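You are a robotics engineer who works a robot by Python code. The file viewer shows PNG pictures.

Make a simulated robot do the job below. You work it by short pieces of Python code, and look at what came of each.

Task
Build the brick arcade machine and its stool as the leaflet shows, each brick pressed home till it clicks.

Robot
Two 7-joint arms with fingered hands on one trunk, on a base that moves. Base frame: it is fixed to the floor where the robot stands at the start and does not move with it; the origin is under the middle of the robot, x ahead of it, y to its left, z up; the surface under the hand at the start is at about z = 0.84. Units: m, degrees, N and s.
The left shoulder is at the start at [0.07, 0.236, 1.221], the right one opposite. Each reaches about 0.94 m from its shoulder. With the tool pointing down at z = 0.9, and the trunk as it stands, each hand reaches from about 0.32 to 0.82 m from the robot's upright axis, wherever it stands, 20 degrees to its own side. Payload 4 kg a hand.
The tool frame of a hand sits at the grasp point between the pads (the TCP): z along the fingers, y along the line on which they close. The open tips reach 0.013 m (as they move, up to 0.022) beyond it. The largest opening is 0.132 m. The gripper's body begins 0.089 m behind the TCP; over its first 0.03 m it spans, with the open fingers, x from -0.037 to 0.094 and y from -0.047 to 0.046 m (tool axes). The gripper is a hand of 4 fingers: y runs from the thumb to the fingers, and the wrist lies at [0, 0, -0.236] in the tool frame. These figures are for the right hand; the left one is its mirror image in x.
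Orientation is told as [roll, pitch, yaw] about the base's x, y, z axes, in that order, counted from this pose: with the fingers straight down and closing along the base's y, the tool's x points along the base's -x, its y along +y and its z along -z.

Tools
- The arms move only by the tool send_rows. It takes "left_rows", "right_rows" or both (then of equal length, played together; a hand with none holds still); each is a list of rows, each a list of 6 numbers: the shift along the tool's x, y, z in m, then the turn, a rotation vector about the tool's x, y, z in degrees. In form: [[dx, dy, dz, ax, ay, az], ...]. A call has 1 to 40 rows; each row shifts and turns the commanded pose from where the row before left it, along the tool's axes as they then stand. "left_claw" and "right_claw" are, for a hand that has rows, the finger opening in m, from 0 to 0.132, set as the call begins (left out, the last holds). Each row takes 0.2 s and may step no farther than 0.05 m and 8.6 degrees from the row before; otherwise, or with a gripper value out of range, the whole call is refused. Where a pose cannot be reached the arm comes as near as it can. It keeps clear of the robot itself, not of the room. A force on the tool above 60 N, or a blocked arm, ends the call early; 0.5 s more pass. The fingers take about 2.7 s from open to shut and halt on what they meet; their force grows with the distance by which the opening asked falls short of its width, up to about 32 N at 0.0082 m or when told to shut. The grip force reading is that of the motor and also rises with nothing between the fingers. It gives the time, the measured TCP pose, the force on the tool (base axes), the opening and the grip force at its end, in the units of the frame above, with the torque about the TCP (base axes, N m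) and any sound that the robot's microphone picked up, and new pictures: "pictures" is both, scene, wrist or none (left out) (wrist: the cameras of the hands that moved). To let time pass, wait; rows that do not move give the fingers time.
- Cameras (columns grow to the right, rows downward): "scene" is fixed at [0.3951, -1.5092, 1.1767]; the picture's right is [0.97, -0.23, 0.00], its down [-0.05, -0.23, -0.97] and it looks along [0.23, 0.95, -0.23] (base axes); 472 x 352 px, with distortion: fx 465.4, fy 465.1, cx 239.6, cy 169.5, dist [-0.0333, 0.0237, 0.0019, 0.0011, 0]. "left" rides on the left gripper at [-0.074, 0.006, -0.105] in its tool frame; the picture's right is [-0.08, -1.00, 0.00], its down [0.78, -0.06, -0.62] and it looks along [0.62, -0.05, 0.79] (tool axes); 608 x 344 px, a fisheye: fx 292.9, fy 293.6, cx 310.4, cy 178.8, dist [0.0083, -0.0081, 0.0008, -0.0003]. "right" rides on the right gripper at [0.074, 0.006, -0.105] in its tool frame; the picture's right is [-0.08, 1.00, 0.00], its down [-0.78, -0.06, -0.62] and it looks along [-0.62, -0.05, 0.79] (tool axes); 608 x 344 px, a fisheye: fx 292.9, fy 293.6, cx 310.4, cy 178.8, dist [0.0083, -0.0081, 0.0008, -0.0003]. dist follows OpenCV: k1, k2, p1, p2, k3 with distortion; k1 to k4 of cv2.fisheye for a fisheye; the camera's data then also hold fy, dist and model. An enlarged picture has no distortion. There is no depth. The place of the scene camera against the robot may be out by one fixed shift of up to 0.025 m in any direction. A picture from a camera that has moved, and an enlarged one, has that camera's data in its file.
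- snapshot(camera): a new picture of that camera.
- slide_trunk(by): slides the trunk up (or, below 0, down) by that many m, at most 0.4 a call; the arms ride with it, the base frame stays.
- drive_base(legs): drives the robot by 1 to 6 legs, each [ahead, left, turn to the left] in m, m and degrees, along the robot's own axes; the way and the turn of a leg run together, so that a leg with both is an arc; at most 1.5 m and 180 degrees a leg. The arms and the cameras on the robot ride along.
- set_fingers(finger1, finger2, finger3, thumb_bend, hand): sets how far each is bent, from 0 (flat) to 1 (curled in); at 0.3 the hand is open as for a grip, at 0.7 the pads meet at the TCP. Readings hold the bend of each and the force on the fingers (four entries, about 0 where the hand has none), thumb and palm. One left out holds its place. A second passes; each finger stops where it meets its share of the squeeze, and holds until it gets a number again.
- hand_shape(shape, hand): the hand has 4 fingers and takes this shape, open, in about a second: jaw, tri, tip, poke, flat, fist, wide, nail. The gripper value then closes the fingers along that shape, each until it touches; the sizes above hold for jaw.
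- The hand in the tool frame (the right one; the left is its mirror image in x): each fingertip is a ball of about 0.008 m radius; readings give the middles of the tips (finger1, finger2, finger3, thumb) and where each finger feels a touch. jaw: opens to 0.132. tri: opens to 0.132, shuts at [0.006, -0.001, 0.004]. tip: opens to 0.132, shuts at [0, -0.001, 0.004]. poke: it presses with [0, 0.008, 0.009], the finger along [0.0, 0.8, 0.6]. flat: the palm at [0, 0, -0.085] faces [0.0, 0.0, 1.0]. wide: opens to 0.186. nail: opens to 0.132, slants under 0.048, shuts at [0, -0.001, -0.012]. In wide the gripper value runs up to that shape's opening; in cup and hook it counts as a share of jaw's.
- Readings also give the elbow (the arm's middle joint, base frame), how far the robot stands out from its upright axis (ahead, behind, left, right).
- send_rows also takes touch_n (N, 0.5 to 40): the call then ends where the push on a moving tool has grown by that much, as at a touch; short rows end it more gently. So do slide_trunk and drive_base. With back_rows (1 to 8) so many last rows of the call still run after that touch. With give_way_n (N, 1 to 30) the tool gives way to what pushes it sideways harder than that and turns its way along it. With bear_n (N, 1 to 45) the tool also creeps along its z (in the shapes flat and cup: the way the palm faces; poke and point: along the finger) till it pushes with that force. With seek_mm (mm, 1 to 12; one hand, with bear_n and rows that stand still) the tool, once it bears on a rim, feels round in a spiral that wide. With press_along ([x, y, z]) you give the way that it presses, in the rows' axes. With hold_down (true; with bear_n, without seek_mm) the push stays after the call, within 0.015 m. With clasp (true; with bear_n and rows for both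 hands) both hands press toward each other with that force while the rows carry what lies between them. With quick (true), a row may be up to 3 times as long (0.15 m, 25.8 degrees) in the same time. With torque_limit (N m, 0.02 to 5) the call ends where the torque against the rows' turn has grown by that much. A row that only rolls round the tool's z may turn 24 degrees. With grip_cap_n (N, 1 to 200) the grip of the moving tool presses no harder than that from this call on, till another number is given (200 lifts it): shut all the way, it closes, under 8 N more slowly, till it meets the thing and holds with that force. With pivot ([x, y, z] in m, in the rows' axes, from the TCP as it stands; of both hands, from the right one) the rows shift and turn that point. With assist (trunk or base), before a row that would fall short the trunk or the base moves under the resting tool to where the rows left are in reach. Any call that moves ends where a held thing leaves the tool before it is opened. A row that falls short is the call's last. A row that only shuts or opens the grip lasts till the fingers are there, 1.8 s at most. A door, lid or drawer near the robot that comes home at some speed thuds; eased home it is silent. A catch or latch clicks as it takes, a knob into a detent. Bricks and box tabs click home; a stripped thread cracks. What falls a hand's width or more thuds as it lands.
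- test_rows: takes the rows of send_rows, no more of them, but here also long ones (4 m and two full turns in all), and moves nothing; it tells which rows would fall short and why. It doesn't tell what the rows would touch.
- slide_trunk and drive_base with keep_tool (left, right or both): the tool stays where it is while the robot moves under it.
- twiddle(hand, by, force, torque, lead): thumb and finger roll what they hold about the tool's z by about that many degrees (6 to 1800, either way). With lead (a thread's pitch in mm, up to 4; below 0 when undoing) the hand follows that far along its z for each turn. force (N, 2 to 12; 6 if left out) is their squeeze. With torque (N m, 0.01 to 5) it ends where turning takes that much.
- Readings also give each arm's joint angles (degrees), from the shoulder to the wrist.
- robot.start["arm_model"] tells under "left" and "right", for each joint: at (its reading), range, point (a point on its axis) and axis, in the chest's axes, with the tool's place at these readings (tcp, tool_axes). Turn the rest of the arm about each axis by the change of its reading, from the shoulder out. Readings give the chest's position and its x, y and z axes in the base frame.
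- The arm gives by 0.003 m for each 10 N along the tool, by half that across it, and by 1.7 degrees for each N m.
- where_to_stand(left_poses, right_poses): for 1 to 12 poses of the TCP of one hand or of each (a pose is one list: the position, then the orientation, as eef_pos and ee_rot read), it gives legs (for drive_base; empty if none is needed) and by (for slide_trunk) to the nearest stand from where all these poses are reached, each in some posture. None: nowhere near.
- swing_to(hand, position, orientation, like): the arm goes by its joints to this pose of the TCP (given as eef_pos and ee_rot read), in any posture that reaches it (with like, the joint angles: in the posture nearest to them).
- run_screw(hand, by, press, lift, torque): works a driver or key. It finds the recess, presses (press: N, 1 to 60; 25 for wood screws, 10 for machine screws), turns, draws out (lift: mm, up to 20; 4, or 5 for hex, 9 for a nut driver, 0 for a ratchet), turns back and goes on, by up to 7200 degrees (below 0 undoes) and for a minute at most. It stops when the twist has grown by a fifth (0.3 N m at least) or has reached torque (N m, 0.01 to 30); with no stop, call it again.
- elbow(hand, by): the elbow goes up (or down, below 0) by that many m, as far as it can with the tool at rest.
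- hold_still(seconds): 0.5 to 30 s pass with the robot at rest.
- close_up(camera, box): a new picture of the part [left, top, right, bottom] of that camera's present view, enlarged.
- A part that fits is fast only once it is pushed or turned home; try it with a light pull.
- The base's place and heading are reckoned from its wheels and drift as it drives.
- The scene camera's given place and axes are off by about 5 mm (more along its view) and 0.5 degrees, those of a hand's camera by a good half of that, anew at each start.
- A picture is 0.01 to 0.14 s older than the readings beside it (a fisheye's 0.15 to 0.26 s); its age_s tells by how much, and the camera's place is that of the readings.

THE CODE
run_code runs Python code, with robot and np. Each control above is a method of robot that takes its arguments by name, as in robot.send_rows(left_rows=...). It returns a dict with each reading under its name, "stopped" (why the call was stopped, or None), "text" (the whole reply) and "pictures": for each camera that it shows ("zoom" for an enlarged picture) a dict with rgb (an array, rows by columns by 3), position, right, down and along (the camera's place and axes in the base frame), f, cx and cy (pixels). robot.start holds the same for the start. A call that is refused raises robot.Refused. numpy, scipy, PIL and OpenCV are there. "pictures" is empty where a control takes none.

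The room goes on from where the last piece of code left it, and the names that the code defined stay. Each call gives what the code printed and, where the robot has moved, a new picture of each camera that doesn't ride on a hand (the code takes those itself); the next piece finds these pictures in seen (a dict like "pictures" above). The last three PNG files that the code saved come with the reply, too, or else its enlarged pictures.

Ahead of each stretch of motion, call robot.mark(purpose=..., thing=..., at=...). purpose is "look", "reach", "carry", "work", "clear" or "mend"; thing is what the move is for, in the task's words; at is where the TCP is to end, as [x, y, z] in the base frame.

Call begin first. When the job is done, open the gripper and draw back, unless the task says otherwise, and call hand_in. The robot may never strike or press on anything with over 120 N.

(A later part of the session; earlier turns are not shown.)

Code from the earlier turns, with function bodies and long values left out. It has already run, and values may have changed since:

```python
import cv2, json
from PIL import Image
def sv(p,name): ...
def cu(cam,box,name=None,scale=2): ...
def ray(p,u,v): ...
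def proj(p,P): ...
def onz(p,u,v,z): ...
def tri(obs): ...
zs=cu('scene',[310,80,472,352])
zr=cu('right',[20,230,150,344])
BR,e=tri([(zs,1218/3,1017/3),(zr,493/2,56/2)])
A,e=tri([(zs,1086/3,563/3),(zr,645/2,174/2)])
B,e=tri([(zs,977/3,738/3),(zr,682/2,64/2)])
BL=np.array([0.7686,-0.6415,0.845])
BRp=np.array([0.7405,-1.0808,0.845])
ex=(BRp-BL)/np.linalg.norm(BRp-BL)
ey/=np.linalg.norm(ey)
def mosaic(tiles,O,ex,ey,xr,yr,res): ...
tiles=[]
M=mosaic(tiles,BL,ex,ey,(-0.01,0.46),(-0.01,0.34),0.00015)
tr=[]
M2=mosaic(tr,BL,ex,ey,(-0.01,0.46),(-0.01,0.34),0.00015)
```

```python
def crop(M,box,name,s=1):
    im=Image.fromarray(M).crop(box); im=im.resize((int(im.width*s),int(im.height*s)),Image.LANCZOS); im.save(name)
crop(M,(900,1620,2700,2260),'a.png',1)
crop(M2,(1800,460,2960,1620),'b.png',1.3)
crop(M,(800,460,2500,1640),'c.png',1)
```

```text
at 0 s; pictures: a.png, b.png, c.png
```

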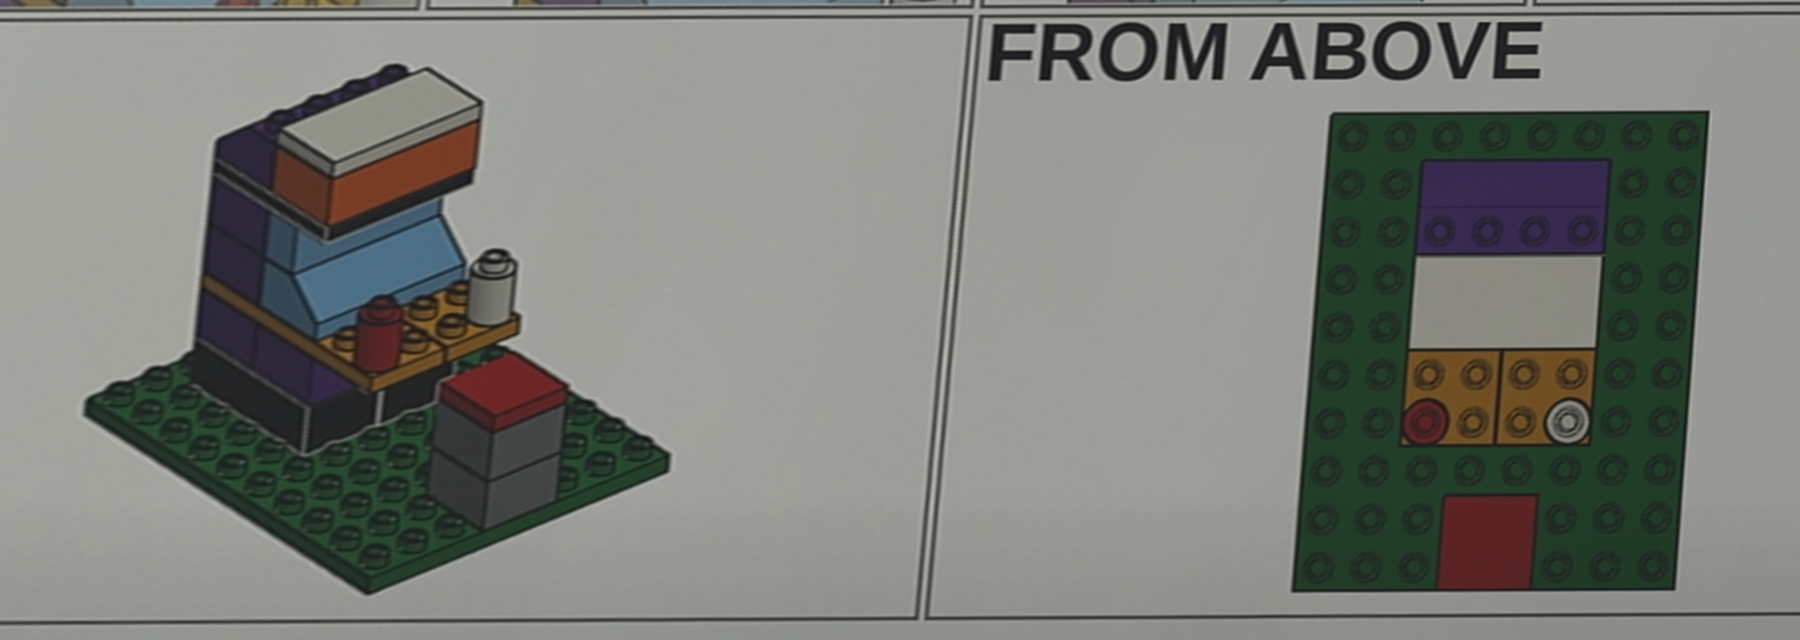

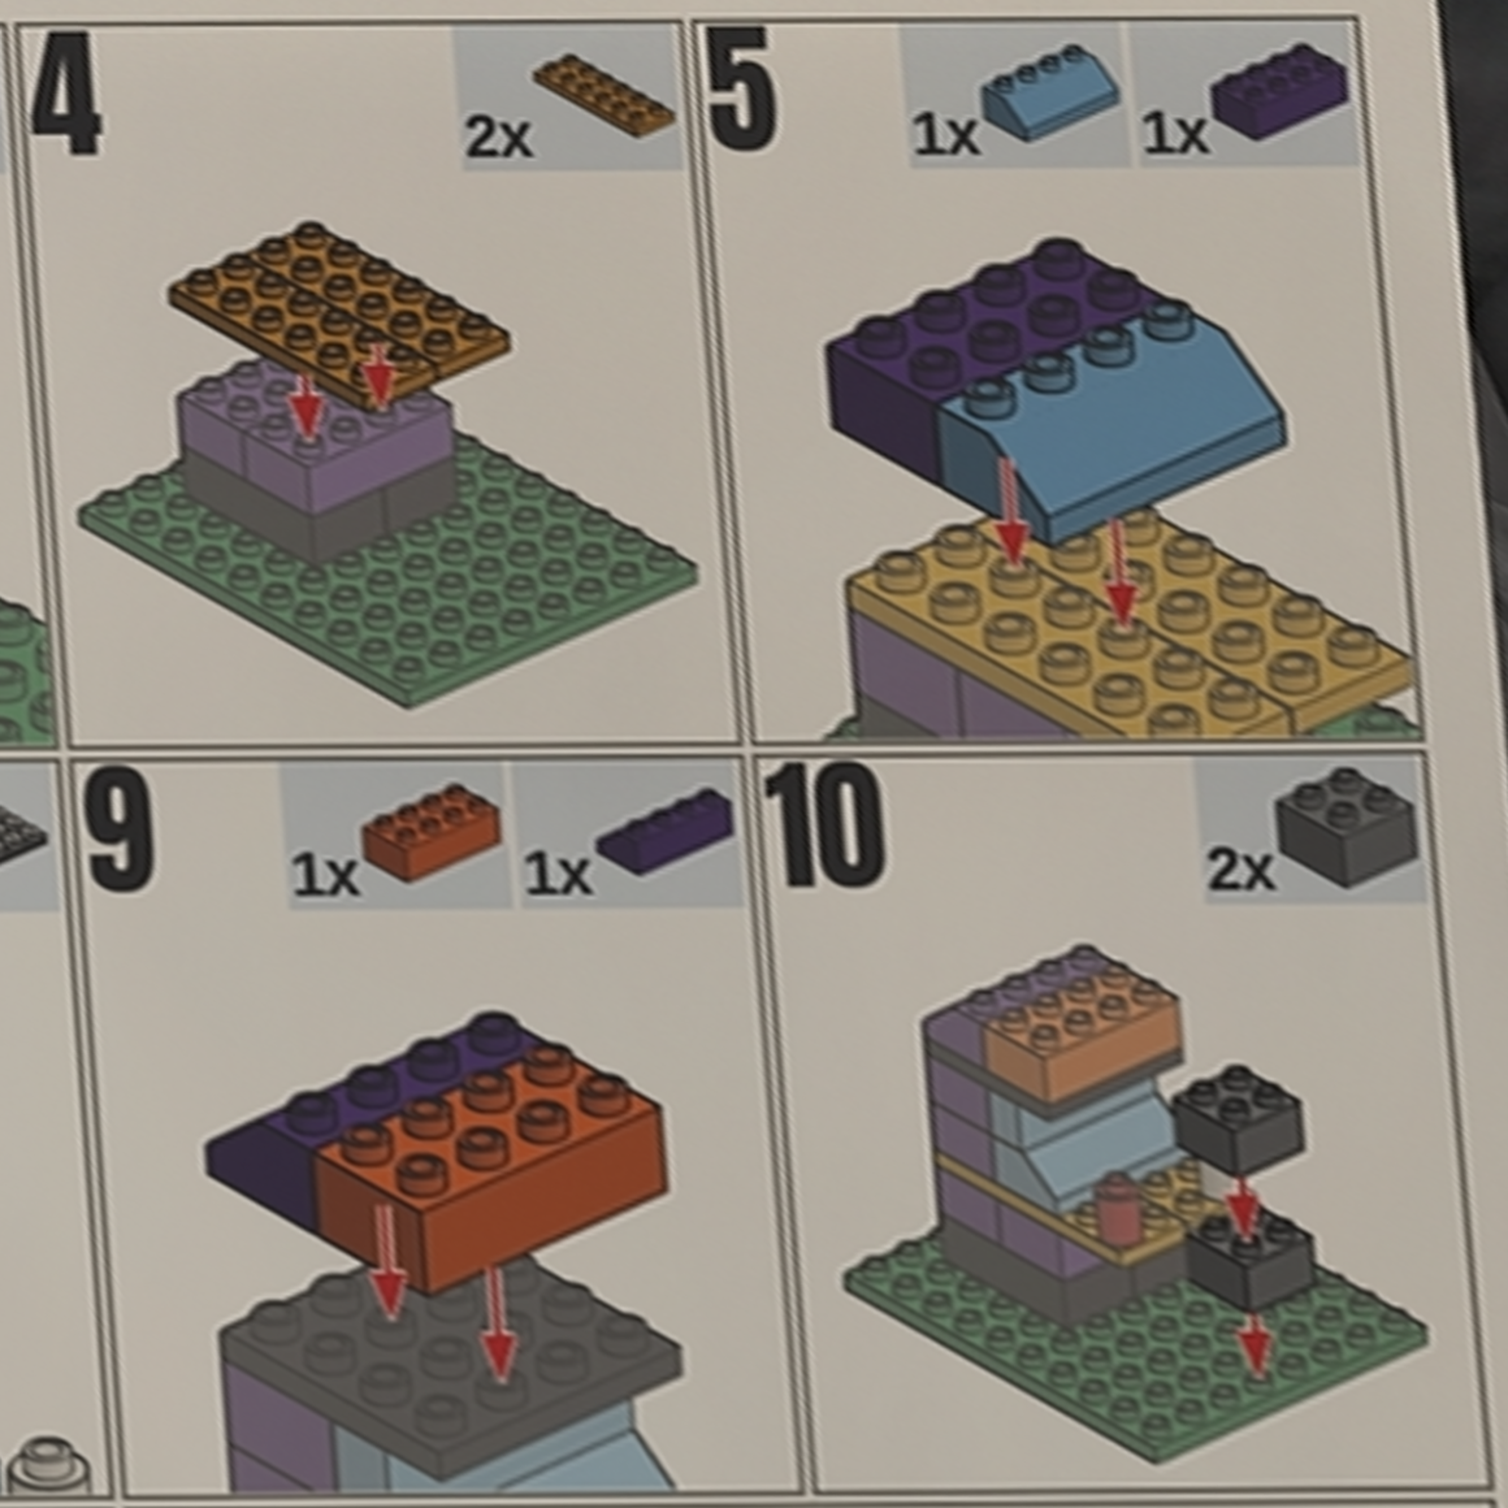

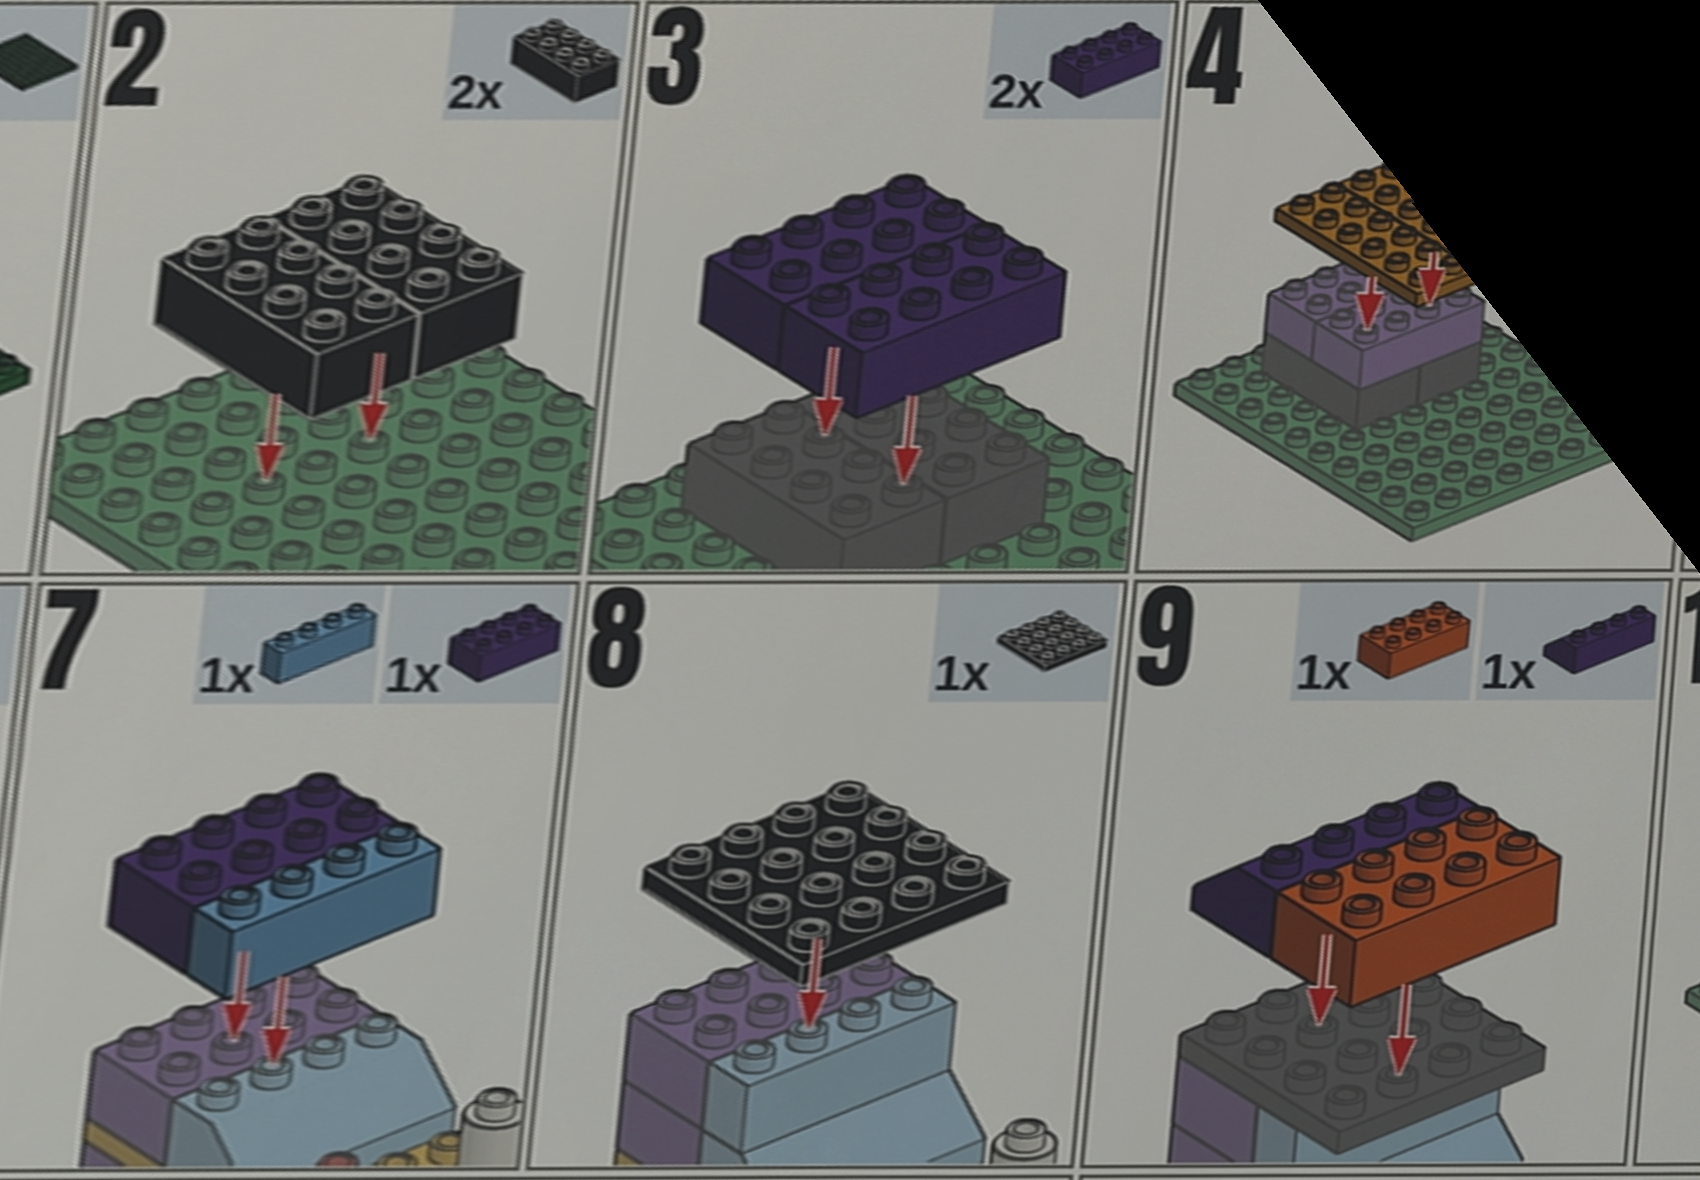

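```python
tR=[]
for x0 in range(90,520,85):
    for y0 in range(0,260,70):
        tR.append(cu('right',[x0,y0,x0+110,y0+100]))
print([round(t['f']) for t in tR])
def topview(tiles,z,xr,yr,res):
    # picture: up = +x , left = +y
    return mosaic(tiles,np.array([0,0,z]),np.array([0,-1.,0]),np.array([1.,0,0]),(-yr[1],-yr[0]),xr,res)
T=topview(tR,0.85,(0.33,0.83),(-0.68,-0.03),0.0004)
Image.fromarray(T).save('a.png'); print(T.shape)
tL=[]
for x0 in range(320,520,85):
    for y0 in range(0,100,70):
        tL.append(cu('left',[x0,y0,x0+110,y0+100]))
T2=topview(tL,0.85,(0.33,0.83),(-0.68,-0.03),0.0004)
Image.fromarray(T2).save('b.png')
z=cu('scene',[105,145,215,225],'c.png',3)
```

```text
Traceback (most recent call last):
  File "code7", line 5, in <module>
    tR.append(cu('right',[x0,y0,x0+110,y0+100]))
              ~~^^^^^^^^^^^^^^^^^^^^^^^^^^^^^^^
  File "code2", line 3, in cu
    r=robot.close_up(camera=cam,box=box); z=r['pictures']['zoom']
Refused: 625 is not a number from 0 to 608
at 0 s; pictures: 051_zoom.png, 052_zoom.png, 053_zoom.png
```

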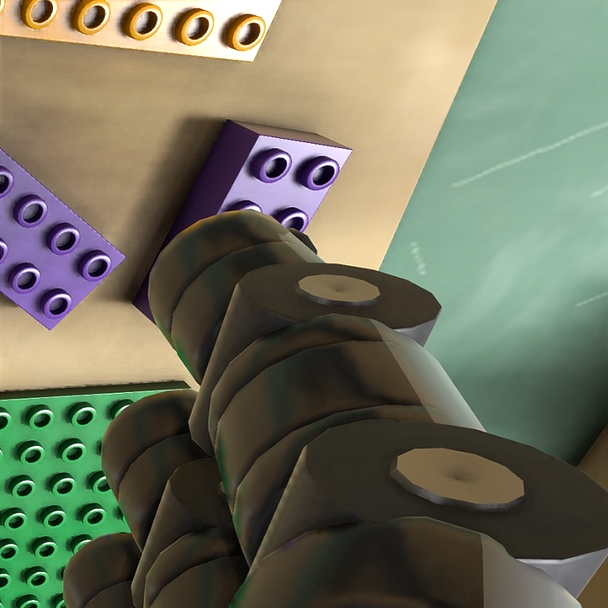

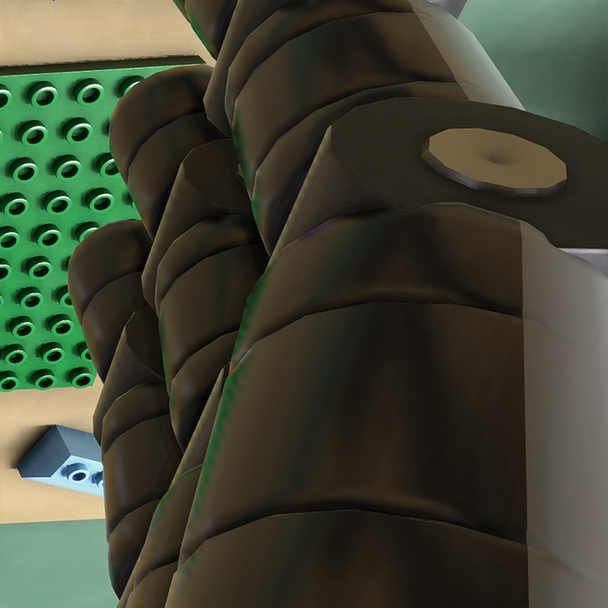

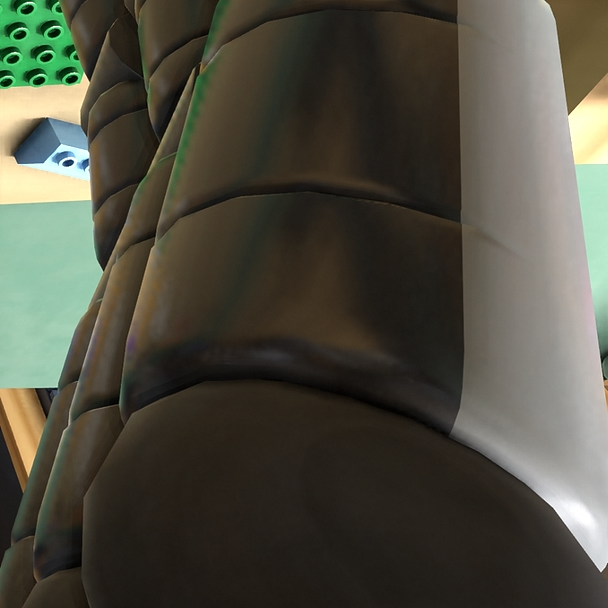

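```python
print([round(t['f']) for t in tR])
def topview(tiles,z,xr,yr,res):
    # picture: up = +x , left = +y
    return mosaic(tiles,np.array([0,0,z]),np.array([0,-1.,0]),np.array([1.,0,0]),(-yr[1],-yr[0]),xr,res)
T=topview(tR,0.85,(0.33,0.83),(-0.68,-0.03),0.0004)
Image.fromarray(T).save('a.png'); print(T.shape)
tL=[]
for x0 in range(320,499,85):
    for y0 in range(0,100,70):
        tL.append(cu('left',[x0,y0,x0+110,y0+100]))
T2=topview(tL,0.85,(0.33,0.83),(-0.68,-0.03),0.0004)
Image.fromarray(T2).save('b.png')
z=cu('scene',[105,145,215,225],'c.png',3)
```

```text
[843, 1014, 1093, 966, 1243, 1392, 1454, 1351, 1397, 1526, 1577, 1492, 1206, 1360, 1424, 1317, 795, 966, 1046, 918]
(1250, 1625, 3)
at 0 s; pictures: a.png, b.png, c.png
```

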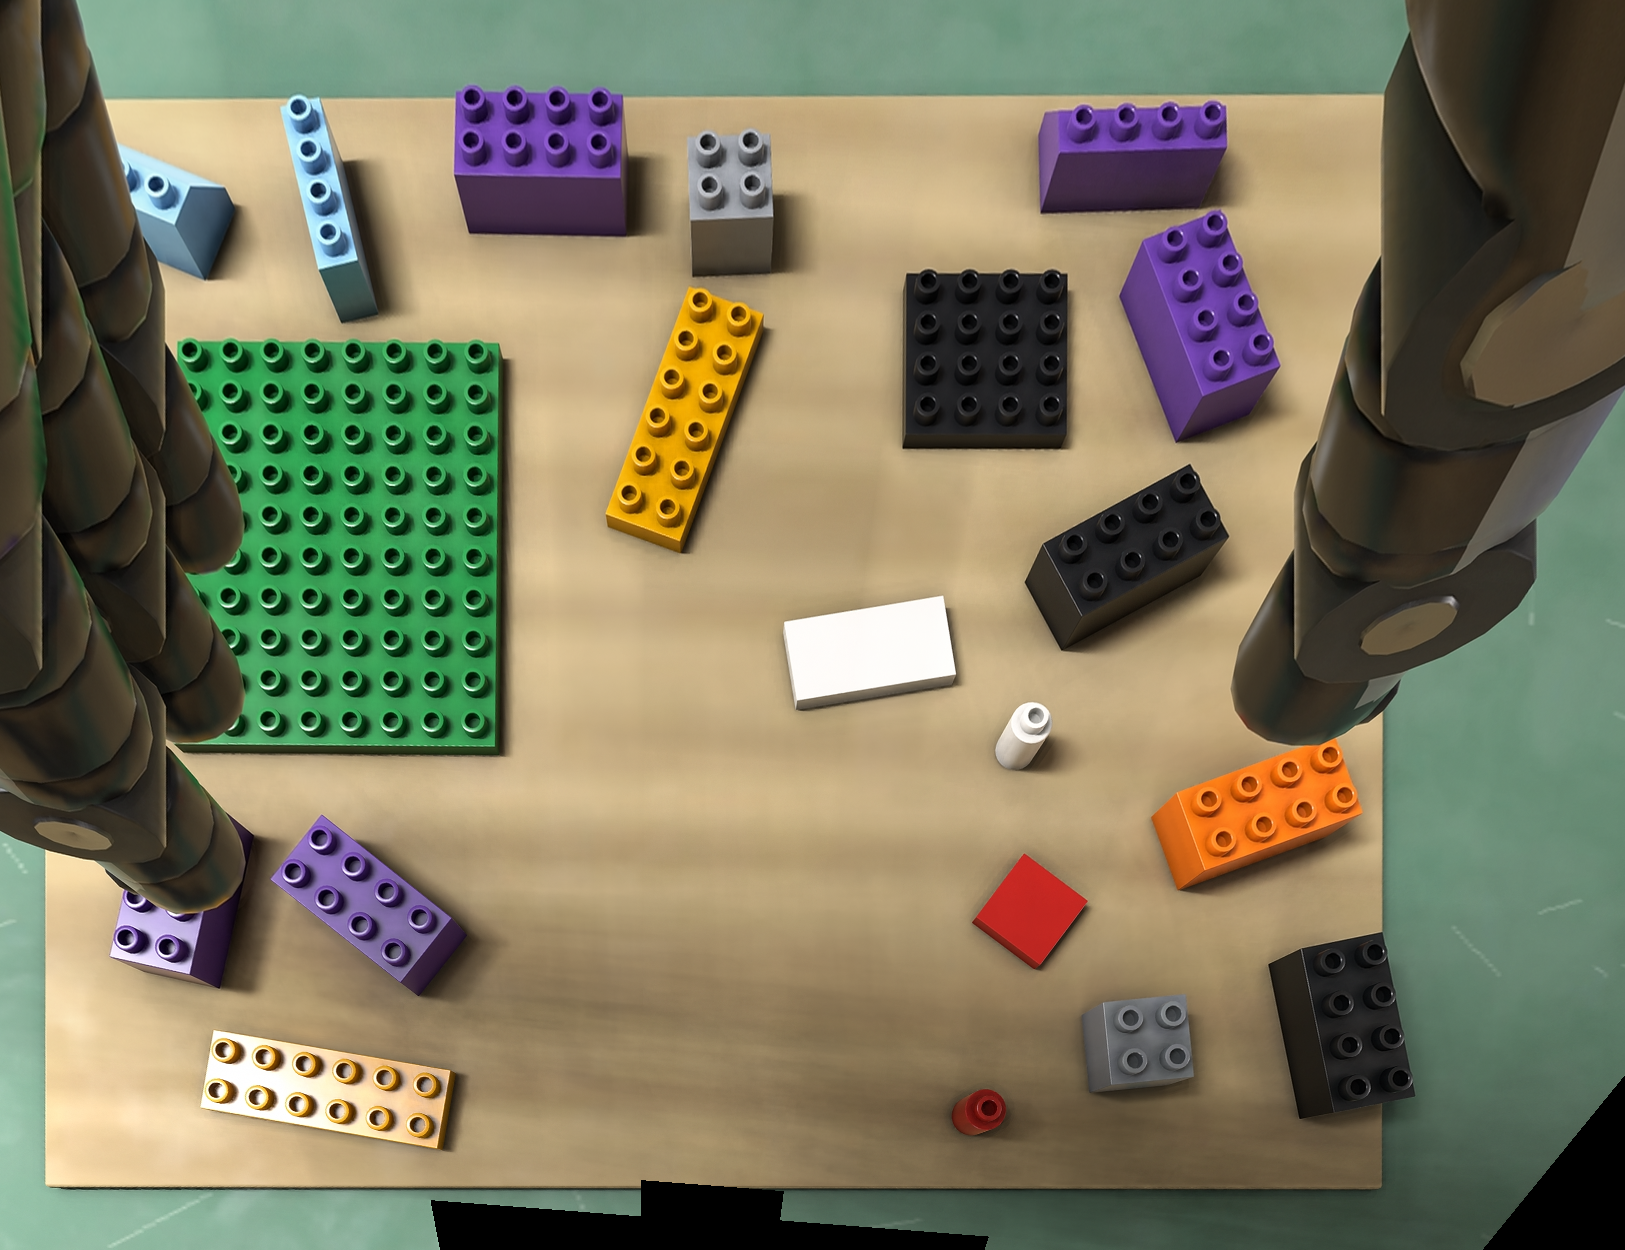

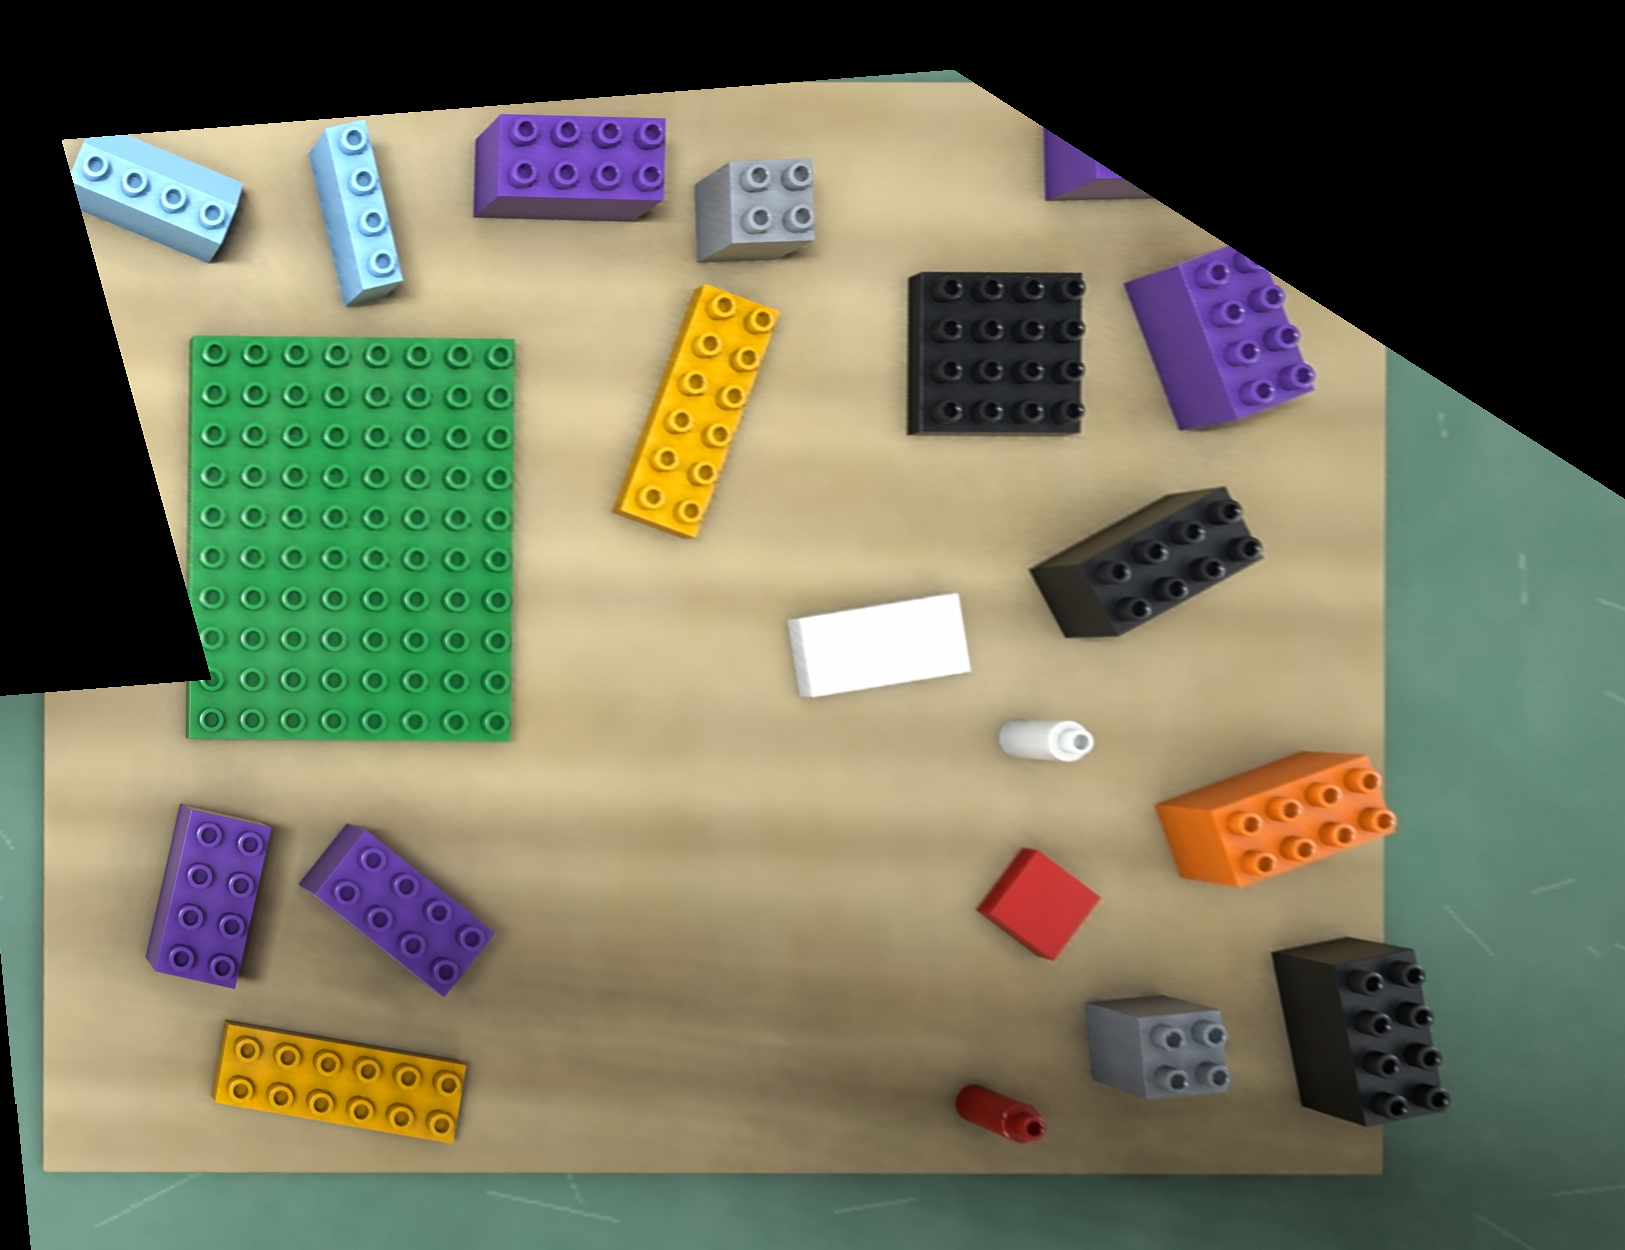

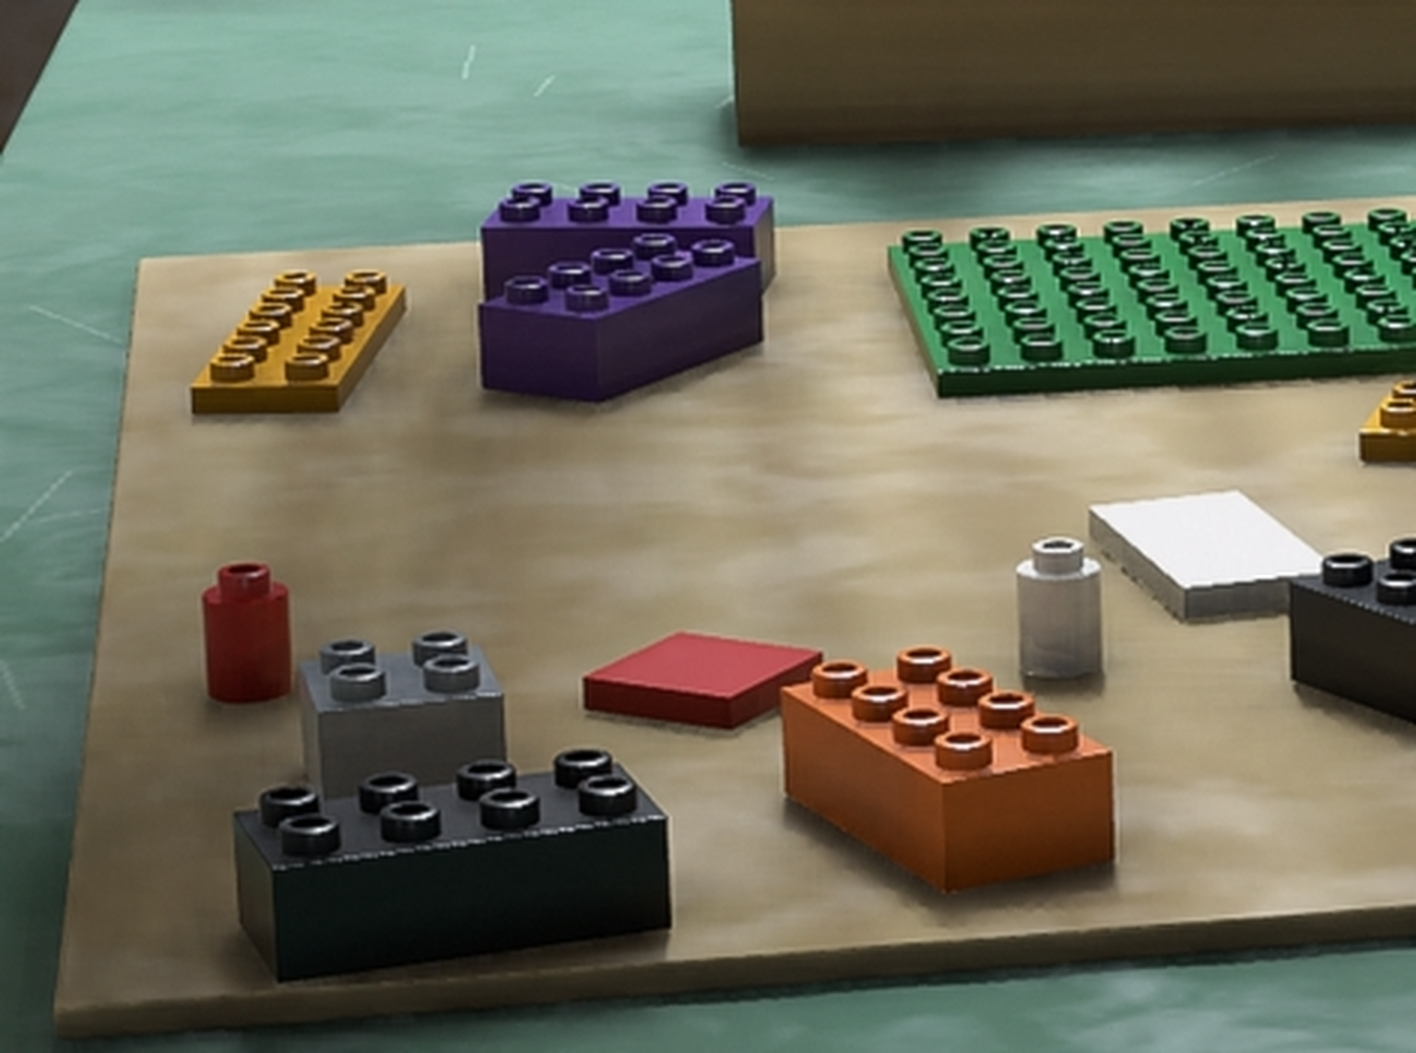

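```python
z=cu('right',[140,105,200,160],'a.png',2)
z=cu('scene',[80,0,200,110],'b.png',2)
z=cu('scene',[215,140,300,210],'c.png',3)
import os; print(os.cpu_count())
import scipy; print(scipy.__version__, cv2.__version__)
print(robot.start['text'])
```

```text
2
1.16.1 4.12.0
time: 0.0
left_eef_pos: [0.4849, -0.0129, 1.1585]
left_ee_rot: [0.2, 0.0, 0.0]
left_ft_force: [0.4, 0.0, 0.4]
left_torque: [0.03, 0.02, -0.03]
left_gripper_width: 0.1318
left_grip_force: 0.1
left_shape: jaw
left_bend: [0.3, 0.3, 0.3, 0.3]
left_finger forces: [0.0, 0.1, 0.0, 0.1, 0.0, 0.0]
left_fingertips: [[-0.0235, 0.0742, 0.0053], [0.0, 0.0744, 0.0049], [0.0234, 0.0735, 0.0059], [-0.0002, -0.0763, 0.004]]
left_joint angles: [135.5, 5.6, -107.4, 88.4, -79.8, 45.4, -100.1]
left_elbow: [0.3187, 0.2384, 1.4633]
right_eef_pos: [0.4134, -0.3237, 1.0779]
right_ee_rot: [0.0, 0.1, 0.0]
right_ft_force: [-0.6, 0.7, 0.1]
right_torque: [0.03, -0.01, 0.02]
right_gripper_width: 0.1318
right_grip_force: 0.0
right_shape: jaw
right_bend: [0.3, 0.3, 0.3, 0.3]
right_finger forces: [0.0, 0.0, 0.1, 0.0, 0.0, 0.0]
right_fingertips: [[0.0231, 0.0741, 0.0052], [-0.0001, 0.074, 0.005], [-0.0223, 0.0736, 0.005], [-0.0001, -0.0747, 0.0042]]
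right_joint angles: [-16.0, 133.3, 27.5, 126.1, -66.4, 35.2, 60.5]
right_elbow: [0.1641, -0.4806, 1.455]
trunk travel left (down, up): [-0.7, 0.24]
robot x, y, heading: [0.0004, -0.0027, -0.2]
stands out: [0.586, 0.288, 0.305, 0.563]
chest position: [0.0027, -0.0019, 1.2193]
chest axes: [[1.0, 0.0, -0.003], [0.0, 1.0, 0.0013], [0.003, -0.0013, 1.0]]
at 0 s; pictures: a.png, b.png, c.png
```

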